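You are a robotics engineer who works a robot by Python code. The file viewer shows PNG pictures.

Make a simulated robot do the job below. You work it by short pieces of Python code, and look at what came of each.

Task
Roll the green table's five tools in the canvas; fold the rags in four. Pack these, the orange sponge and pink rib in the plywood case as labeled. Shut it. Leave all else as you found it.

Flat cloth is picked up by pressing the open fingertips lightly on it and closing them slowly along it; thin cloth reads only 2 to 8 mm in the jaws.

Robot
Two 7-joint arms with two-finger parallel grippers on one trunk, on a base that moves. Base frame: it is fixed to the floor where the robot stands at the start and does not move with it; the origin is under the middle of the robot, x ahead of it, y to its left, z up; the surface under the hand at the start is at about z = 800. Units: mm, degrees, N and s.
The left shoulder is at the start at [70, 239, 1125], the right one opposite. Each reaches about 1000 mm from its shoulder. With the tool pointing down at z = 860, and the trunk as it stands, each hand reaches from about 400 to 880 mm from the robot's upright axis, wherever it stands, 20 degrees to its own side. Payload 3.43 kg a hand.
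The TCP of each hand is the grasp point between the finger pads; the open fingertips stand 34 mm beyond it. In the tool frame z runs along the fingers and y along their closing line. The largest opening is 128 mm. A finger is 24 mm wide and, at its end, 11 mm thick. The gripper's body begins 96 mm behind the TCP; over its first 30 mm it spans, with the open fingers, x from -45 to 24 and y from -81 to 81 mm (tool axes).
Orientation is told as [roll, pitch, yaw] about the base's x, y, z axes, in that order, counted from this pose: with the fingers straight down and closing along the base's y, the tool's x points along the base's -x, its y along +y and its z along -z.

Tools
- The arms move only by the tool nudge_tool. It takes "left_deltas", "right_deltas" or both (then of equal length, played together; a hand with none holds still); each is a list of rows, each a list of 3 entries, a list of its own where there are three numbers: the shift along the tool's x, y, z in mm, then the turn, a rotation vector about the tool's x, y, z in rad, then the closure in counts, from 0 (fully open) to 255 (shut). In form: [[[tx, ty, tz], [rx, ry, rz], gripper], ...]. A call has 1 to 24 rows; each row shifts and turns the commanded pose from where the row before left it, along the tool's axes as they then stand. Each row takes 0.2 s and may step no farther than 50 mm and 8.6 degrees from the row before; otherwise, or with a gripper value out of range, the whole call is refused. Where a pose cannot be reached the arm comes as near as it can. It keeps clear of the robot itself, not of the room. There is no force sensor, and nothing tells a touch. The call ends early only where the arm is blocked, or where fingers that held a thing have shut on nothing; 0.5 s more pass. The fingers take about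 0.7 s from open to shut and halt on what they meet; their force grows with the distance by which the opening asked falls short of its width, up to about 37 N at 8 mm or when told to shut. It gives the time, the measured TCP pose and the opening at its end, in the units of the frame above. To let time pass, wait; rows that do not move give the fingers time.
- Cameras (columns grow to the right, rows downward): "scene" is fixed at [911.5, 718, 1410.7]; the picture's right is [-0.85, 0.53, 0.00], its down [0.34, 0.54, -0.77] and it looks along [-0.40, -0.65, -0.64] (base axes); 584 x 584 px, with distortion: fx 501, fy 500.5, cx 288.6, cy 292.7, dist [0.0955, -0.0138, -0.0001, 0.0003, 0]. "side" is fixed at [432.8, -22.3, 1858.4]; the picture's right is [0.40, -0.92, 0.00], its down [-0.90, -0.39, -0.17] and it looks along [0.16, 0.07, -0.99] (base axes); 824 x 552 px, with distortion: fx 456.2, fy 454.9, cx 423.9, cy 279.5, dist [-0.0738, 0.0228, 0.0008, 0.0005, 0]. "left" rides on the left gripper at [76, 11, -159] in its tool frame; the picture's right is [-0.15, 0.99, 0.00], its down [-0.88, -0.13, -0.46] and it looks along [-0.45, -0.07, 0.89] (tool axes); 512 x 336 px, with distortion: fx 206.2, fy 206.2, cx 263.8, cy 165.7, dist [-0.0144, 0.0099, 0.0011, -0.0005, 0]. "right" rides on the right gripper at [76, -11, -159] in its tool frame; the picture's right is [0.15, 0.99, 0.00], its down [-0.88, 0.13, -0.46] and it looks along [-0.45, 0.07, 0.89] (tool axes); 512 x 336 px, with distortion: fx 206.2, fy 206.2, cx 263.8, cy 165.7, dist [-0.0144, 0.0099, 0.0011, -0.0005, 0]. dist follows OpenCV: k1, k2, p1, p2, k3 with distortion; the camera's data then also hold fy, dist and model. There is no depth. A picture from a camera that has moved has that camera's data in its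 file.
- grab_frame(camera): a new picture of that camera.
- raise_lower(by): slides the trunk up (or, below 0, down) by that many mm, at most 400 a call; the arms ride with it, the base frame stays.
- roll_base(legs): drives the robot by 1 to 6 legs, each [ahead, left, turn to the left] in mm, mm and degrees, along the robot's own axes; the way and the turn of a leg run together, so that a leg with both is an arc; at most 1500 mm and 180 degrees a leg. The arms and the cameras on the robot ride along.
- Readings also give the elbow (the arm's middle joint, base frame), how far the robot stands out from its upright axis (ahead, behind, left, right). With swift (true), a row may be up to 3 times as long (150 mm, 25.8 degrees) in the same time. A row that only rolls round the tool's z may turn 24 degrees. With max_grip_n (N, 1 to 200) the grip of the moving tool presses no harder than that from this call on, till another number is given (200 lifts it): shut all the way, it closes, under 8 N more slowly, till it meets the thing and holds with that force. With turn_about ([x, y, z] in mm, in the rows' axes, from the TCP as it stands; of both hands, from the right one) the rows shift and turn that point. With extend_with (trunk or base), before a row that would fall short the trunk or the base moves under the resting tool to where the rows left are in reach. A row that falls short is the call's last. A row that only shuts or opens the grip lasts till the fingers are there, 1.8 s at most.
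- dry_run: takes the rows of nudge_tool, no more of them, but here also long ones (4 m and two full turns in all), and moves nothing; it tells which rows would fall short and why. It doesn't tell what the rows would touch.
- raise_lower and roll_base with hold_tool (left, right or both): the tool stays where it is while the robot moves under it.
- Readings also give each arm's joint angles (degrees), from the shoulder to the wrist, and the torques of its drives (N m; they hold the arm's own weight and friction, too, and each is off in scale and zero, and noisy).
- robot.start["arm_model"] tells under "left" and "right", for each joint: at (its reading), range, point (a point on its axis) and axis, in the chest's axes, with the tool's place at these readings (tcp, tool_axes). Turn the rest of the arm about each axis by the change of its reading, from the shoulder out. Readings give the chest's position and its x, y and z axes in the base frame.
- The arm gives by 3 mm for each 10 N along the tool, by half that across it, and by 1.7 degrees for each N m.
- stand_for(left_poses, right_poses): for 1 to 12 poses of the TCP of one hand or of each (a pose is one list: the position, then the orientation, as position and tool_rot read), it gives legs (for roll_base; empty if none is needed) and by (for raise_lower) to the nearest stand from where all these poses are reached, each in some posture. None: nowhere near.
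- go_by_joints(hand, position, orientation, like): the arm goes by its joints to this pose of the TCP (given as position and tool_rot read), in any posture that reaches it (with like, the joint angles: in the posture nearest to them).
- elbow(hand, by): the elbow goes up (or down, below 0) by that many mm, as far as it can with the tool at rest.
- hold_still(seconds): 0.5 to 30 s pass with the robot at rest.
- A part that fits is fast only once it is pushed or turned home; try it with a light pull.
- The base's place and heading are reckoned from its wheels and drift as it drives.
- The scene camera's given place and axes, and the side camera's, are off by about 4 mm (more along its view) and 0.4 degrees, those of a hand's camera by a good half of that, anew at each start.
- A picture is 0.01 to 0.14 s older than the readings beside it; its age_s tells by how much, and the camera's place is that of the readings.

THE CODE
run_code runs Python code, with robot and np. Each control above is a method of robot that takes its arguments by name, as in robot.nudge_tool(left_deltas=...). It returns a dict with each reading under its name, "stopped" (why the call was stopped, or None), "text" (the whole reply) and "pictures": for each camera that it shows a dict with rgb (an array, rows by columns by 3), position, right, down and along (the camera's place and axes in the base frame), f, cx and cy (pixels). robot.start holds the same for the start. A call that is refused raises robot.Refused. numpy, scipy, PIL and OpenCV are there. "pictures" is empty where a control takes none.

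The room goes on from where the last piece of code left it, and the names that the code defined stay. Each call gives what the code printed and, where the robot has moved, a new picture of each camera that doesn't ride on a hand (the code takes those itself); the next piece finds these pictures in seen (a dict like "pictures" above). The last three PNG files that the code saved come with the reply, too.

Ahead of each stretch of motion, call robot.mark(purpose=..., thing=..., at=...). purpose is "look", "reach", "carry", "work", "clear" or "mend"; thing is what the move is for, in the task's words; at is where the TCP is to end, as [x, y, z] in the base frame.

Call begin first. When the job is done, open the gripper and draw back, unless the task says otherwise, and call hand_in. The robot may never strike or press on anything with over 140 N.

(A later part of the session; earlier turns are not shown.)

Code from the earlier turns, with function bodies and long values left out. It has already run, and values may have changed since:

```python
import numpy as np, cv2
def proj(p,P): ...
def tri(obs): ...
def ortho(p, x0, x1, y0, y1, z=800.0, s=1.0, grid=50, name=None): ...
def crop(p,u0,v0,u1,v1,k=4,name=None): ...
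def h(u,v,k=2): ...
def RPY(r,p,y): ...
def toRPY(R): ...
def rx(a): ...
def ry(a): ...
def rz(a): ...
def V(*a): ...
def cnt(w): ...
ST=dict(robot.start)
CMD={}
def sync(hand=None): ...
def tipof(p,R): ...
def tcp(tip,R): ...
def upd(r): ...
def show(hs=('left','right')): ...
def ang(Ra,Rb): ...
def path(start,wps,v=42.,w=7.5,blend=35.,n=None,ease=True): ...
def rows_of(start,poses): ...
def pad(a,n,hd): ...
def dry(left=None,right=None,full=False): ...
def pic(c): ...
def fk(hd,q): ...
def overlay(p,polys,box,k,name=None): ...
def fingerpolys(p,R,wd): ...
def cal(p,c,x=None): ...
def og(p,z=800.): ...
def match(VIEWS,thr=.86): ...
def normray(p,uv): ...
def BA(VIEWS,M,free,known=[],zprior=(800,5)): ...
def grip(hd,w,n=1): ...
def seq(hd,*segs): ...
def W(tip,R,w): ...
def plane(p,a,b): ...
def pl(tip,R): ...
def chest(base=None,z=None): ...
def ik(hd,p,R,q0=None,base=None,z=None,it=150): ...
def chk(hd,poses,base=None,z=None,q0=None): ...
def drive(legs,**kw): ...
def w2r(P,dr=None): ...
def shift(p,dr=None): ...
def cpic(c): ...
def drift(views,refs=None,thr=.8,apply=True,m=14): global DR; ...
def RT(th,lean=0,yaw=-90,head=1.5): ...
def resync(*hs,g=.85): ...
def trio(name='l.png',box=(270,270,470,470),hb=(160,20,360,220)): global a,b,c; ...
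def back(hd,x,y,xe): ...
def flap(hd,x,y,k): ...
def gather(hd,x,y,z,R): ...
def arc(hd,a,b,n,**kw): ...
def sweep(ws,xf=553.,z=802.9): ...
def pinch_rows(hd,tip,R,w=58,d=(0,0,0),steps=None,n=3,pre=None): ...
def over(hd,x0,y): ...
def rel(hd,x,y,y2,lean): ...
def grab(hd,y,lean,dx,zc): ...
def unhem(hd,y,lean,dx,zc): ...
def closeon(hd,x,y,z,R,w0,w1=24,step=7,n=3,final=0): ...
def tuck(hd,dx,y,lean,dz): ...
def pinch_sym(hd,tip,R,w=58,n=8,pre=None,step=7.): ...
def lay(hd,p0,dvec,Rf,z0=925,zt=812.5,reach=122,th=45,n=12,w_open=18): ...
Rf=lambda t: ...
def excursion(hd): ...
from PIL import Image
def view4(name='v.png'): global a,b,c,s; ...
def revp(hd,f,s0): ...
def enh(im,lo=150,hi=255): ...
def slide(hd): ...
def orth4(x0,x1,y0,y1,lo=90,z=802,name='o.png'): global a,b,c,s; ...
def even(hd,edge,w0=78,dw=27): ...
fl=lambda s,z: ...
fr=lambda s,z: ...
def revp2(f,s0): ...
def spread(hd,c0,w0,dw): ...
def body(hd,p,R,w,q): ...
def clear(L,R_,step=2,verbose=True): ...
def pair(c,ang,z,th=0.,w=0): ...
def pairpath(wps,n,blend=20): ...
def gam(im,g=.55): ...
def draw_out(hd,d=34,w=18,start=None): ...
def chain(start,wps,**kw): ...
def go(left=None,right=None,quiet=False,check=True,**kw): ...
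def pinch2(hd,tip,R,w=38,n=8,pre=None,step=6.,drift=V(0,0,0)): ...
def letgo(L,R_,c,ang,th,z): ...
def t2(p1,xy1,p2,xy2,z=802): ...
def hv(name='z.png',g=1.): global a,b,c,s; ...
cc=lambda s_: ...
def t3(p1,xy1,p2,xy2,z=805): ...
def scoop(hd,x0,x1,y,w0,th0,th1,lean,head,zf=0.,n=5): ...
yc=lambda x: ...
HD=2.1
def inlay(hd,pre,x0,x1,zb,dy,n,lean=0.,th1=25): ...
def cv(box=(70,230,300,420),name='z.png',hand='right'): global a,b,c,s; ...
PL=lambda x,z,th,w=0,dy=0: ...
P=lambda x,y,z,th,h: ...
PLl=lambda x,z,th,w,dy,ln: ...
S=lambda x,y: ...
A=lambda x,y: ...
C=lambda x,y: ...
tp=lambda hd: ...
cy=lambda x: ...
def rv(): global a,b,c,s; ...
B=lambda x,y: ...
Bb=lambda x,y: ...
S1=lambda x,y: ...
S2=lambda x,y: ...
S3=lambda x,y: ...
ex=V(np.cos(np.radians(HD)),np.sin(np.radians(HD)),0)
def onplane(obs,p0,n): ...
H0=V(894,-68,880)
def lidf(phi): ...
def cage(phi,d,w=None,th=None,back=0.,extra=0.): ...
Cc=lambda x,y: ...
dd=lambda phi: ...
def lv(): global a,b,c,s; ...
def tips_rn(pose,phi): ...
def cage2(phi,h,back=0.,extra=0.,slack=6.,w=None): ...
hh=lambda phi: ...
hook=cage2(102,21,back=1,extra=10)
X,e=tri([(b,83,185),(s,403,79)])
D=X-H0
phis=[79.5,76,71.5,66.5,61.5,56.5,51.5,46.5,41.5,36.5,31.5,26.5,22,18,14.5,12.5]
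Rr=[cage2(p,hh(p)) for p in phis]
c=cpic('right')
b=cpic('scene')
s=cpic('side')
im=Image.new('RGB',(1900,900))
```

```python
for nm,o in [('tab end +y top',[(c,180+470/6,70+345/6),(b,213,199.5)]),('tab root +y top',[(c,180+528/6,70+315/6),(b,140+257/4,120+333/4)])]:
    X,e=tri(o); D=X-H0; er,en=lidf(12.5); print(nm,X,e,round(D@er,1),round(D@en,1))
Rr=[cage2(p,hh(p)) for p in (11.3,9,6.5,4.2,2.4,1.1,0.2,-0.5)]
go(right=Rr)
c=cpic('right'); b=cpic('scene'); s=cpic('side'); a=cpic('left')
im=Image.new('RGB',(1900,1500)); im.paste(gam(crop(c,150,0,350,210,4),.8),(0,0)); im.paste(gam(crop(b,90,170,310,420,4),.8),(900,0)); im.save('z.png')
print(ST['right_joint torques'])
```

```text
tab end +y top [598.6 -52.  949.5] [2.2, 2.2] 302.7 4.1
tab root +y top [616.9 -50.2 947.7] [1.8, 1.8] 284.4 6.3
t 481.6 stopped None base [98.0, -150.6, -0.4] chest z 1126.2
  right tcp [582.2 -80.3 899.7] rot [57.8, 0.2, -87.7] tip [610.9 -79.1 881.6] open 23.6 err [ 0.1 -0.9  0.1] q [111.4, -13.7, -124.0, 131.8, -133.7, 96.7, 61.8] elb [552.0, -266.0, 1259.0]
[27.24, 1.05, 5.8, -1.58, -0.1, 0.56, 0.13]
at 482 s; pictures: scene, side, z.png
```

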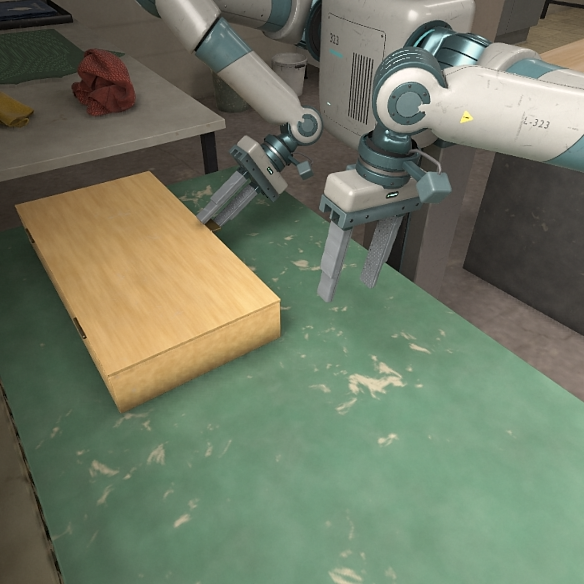

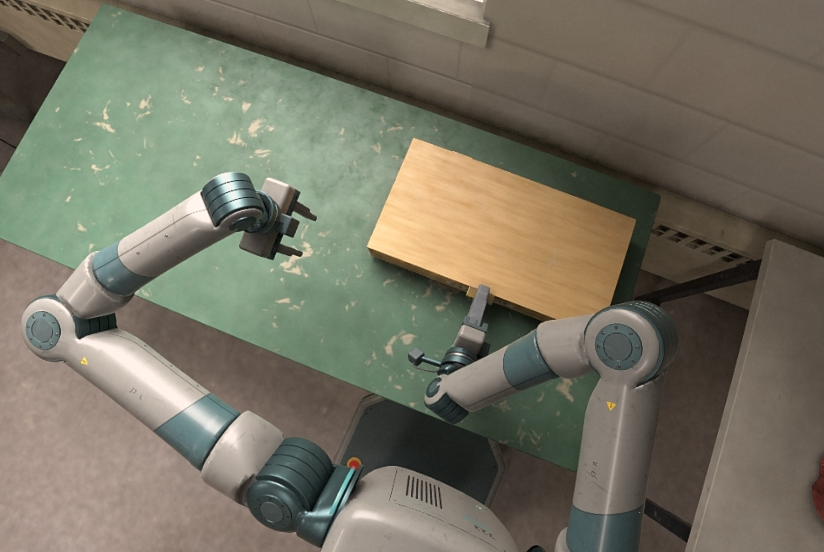

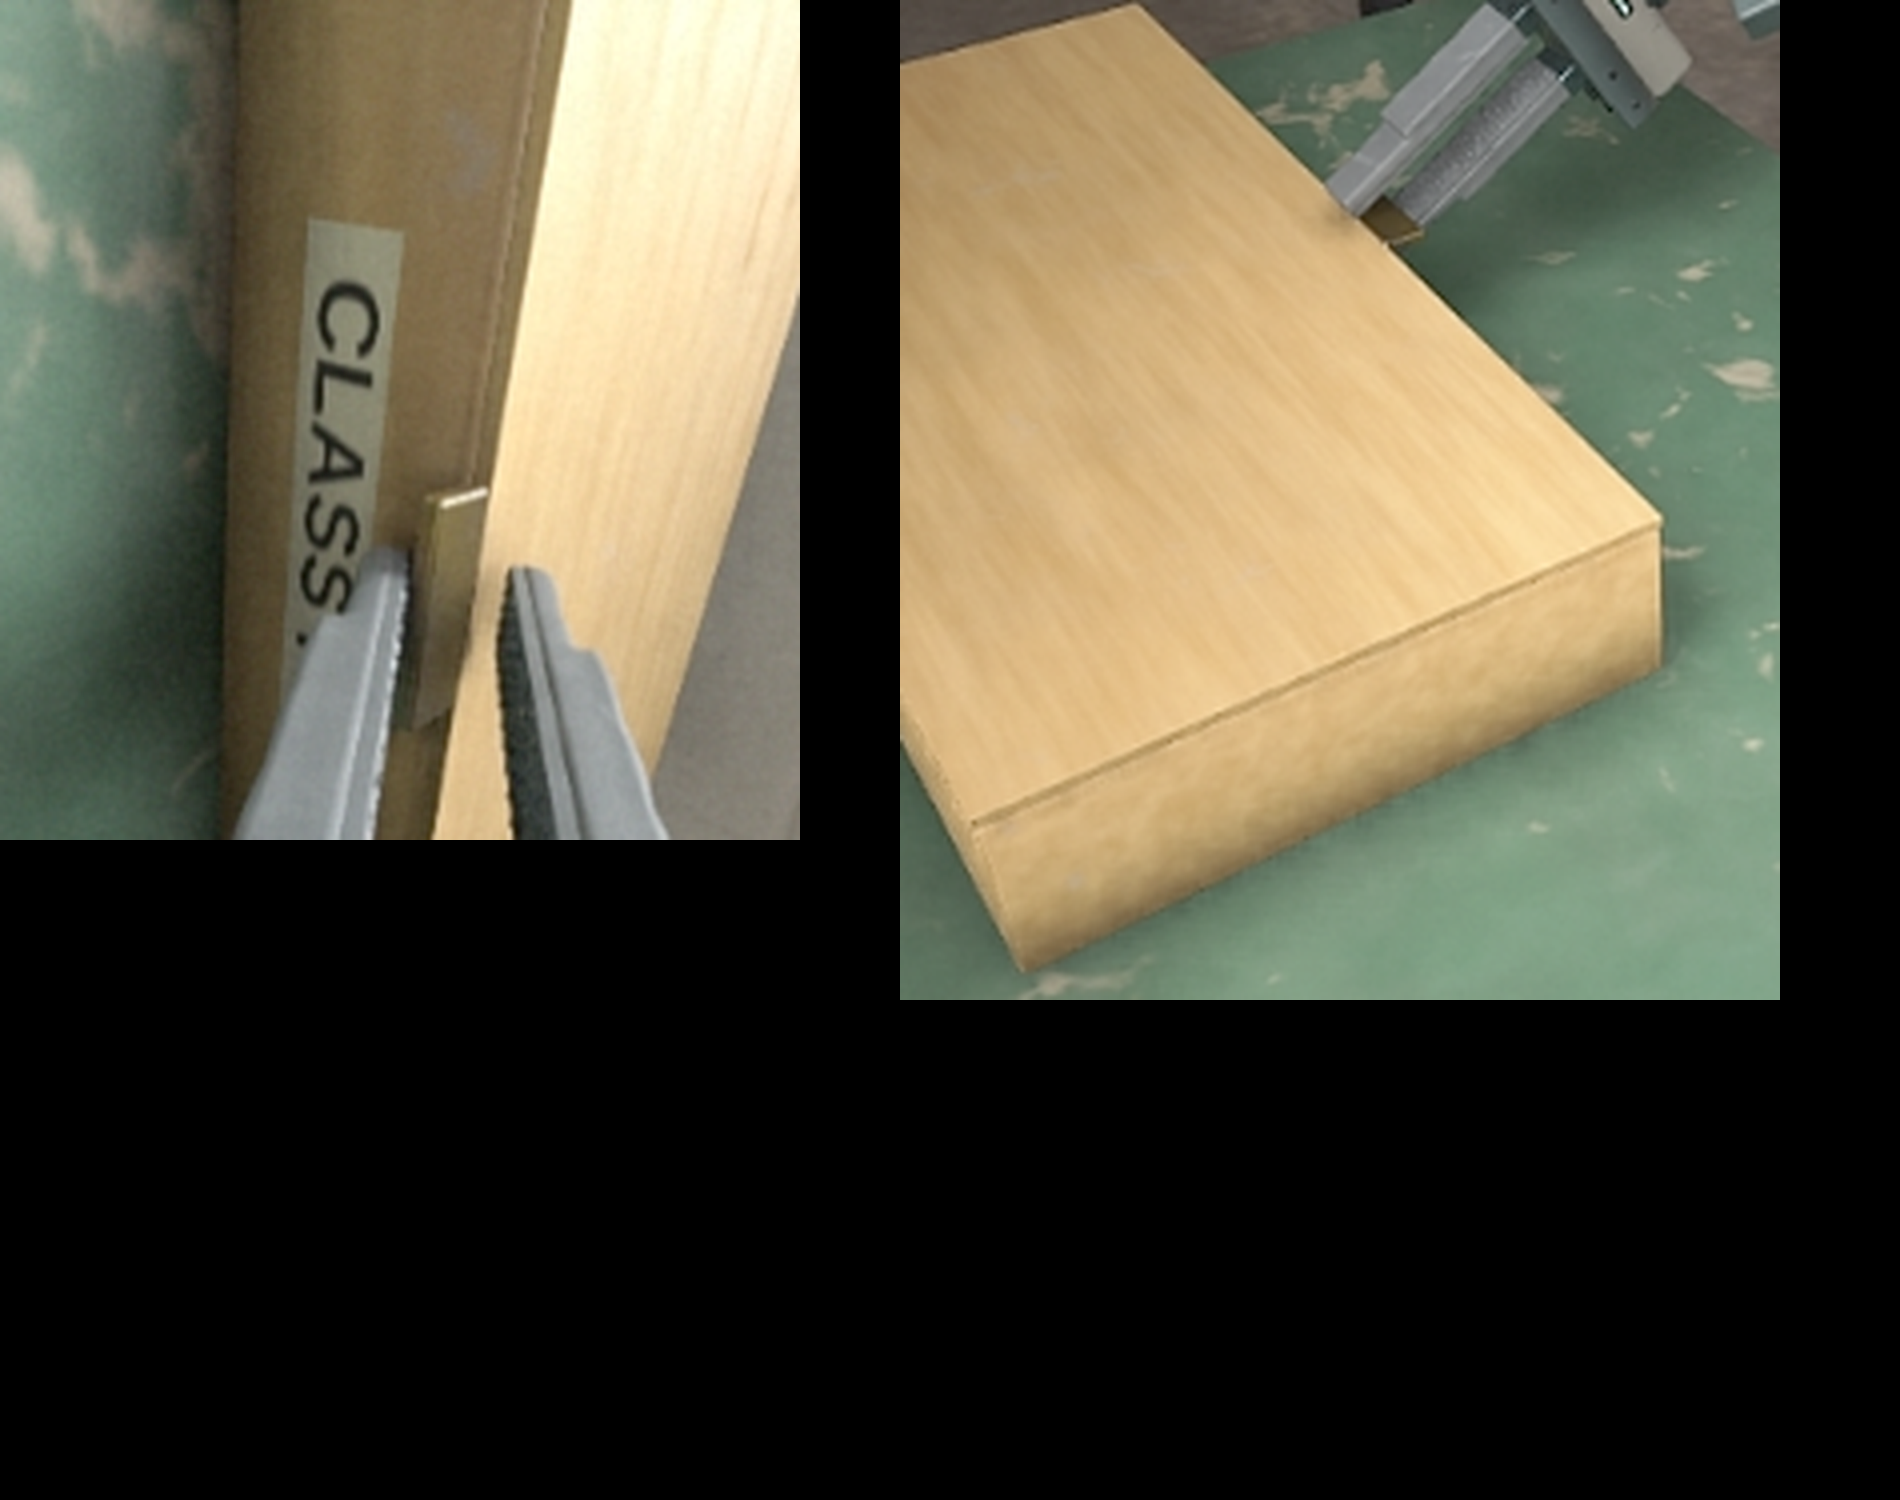

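```python
robot.mark(purpose='clear',thing='case lid',at=[515,-140,1010])
Rr=[cage2(-0.5,12.5,back=5,extra=5),cage2(-0.5,12.5,back=18,extra=12)]
Rr+=chain(Rr[-1],[cage2(-0.5,12.5,back=45,extra=30),W(V(535,-140,985),RT(28,0,head=HD),110)],n=7,blend=18,ease=True)
go(right=Rr)
c=cpic('right'); b=cpic('scene'); s=cpic('side'); a=cpic('left')
im=Image.new('RGB',(1900,1100)); im.paste(gam(crop(c,0,0,512,336,2),.8),(0,0)); im.paste(gam(crop(b,0,160,290,420,3),.8),(1030,0)); im.save('z.png')
```

```text
t 484.4 stopped None base [98.0, -150.6, -0.4] chest z 1125.1
  right tcp [ 518.7 -141.  1014.4] rot [28.0, -0.1, -88.0] tip [ 534.7 -140.5  984.4] open 109.6 err [-0.3 -0.4 -0.6] q [122.5, 10.0, -99.0, 136.3, -93.7, 80.2, 33.9] elb [525.0, -436.0, 1351.0]
at 484 s; pictures: scene, side, z.png
```

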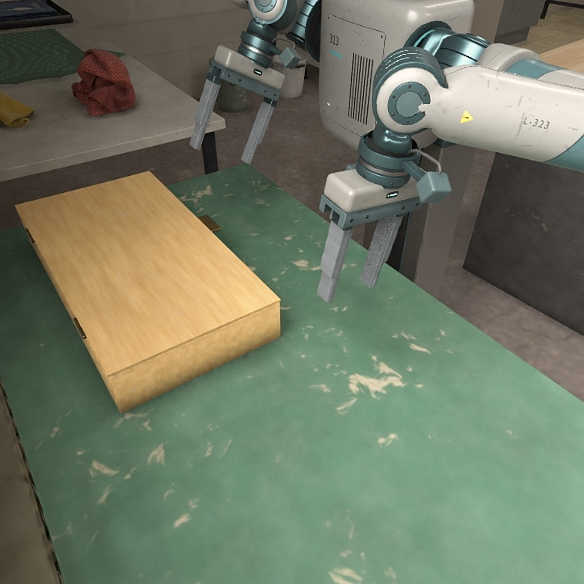

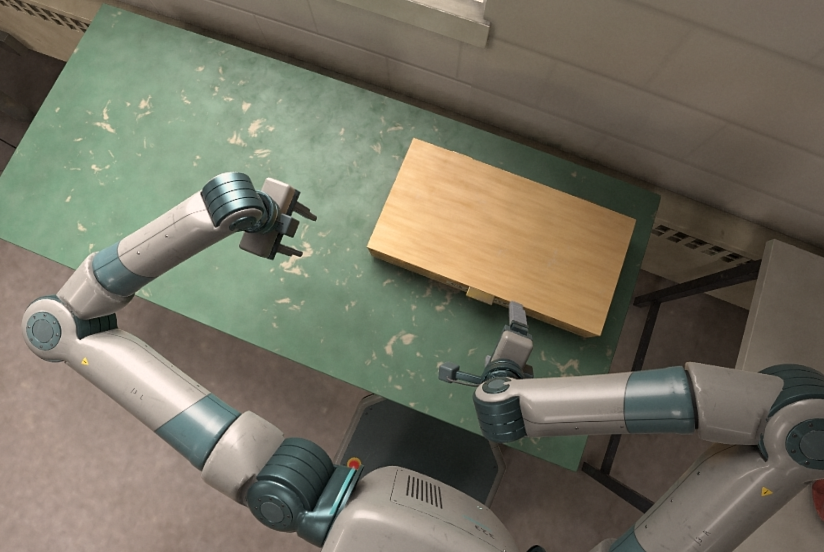

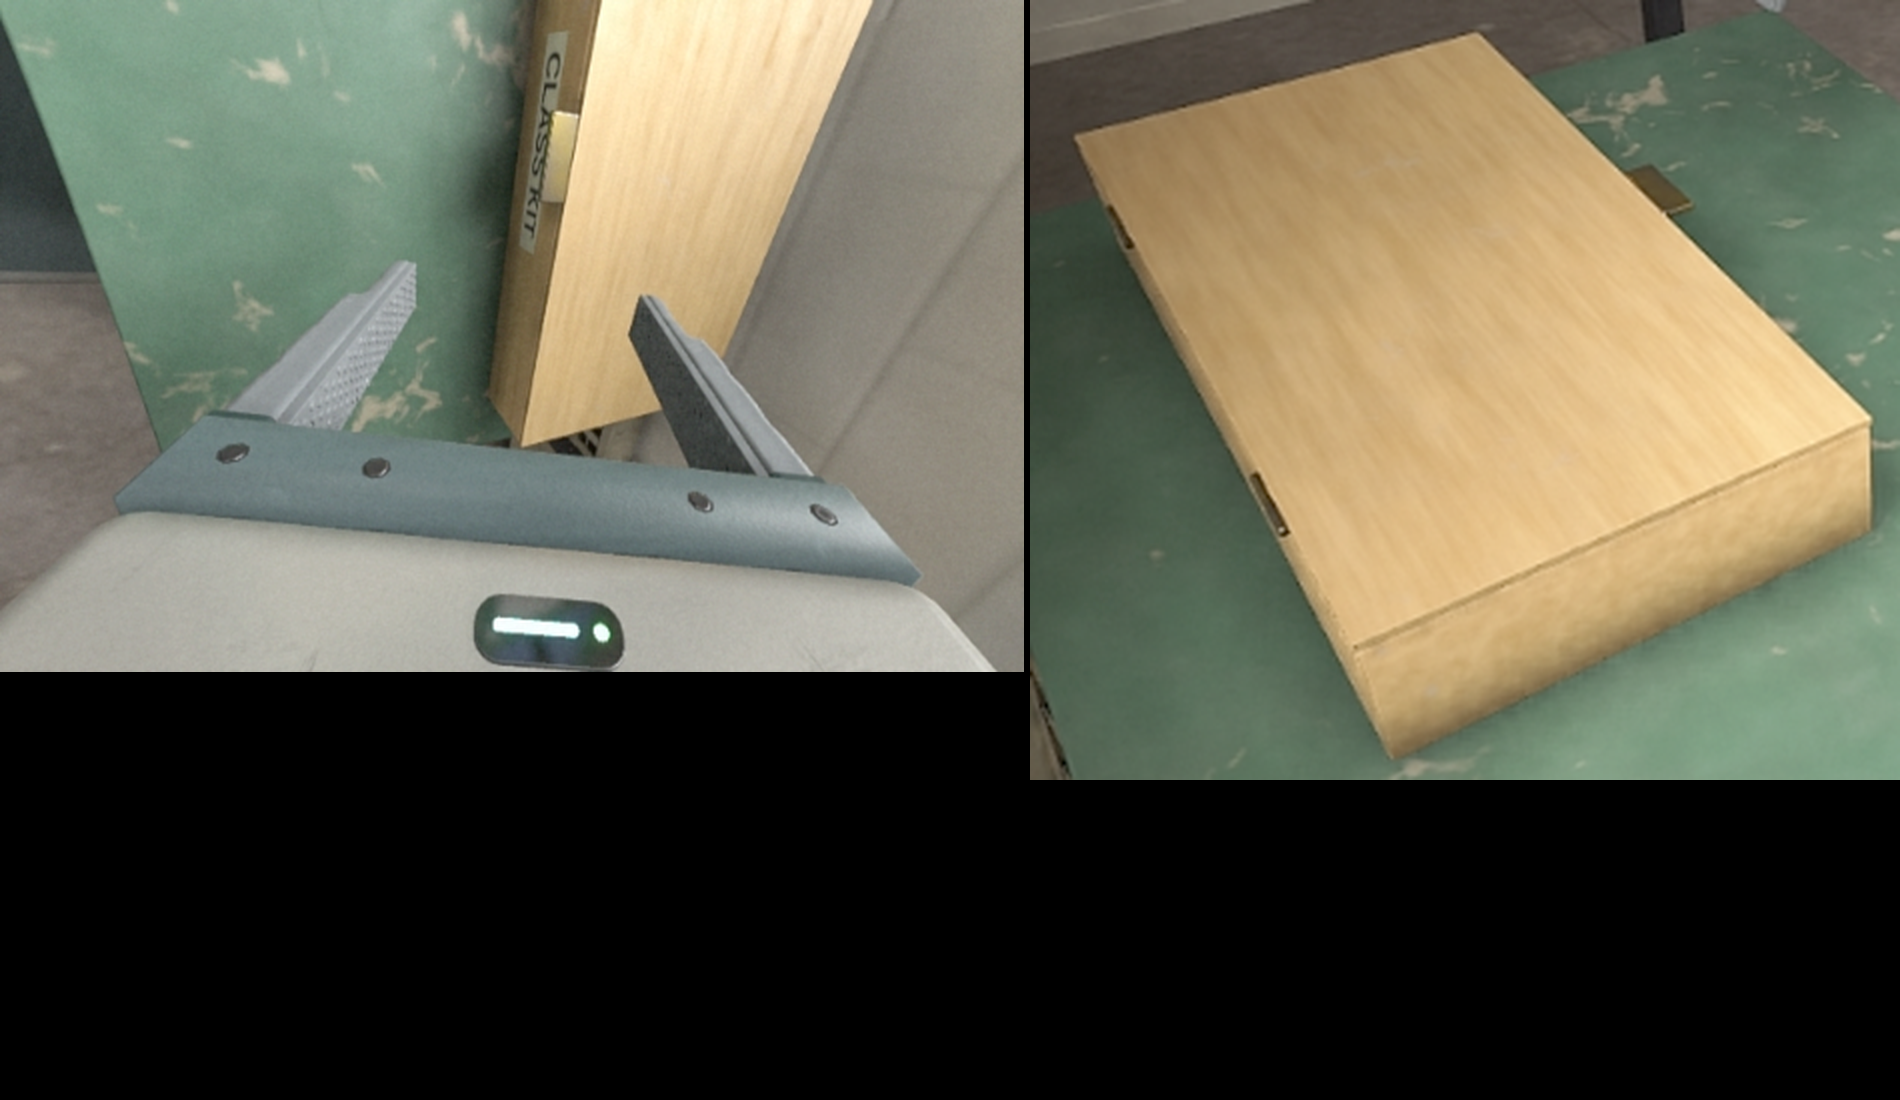

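Request:
hand_in()

```text
Handed in.
```

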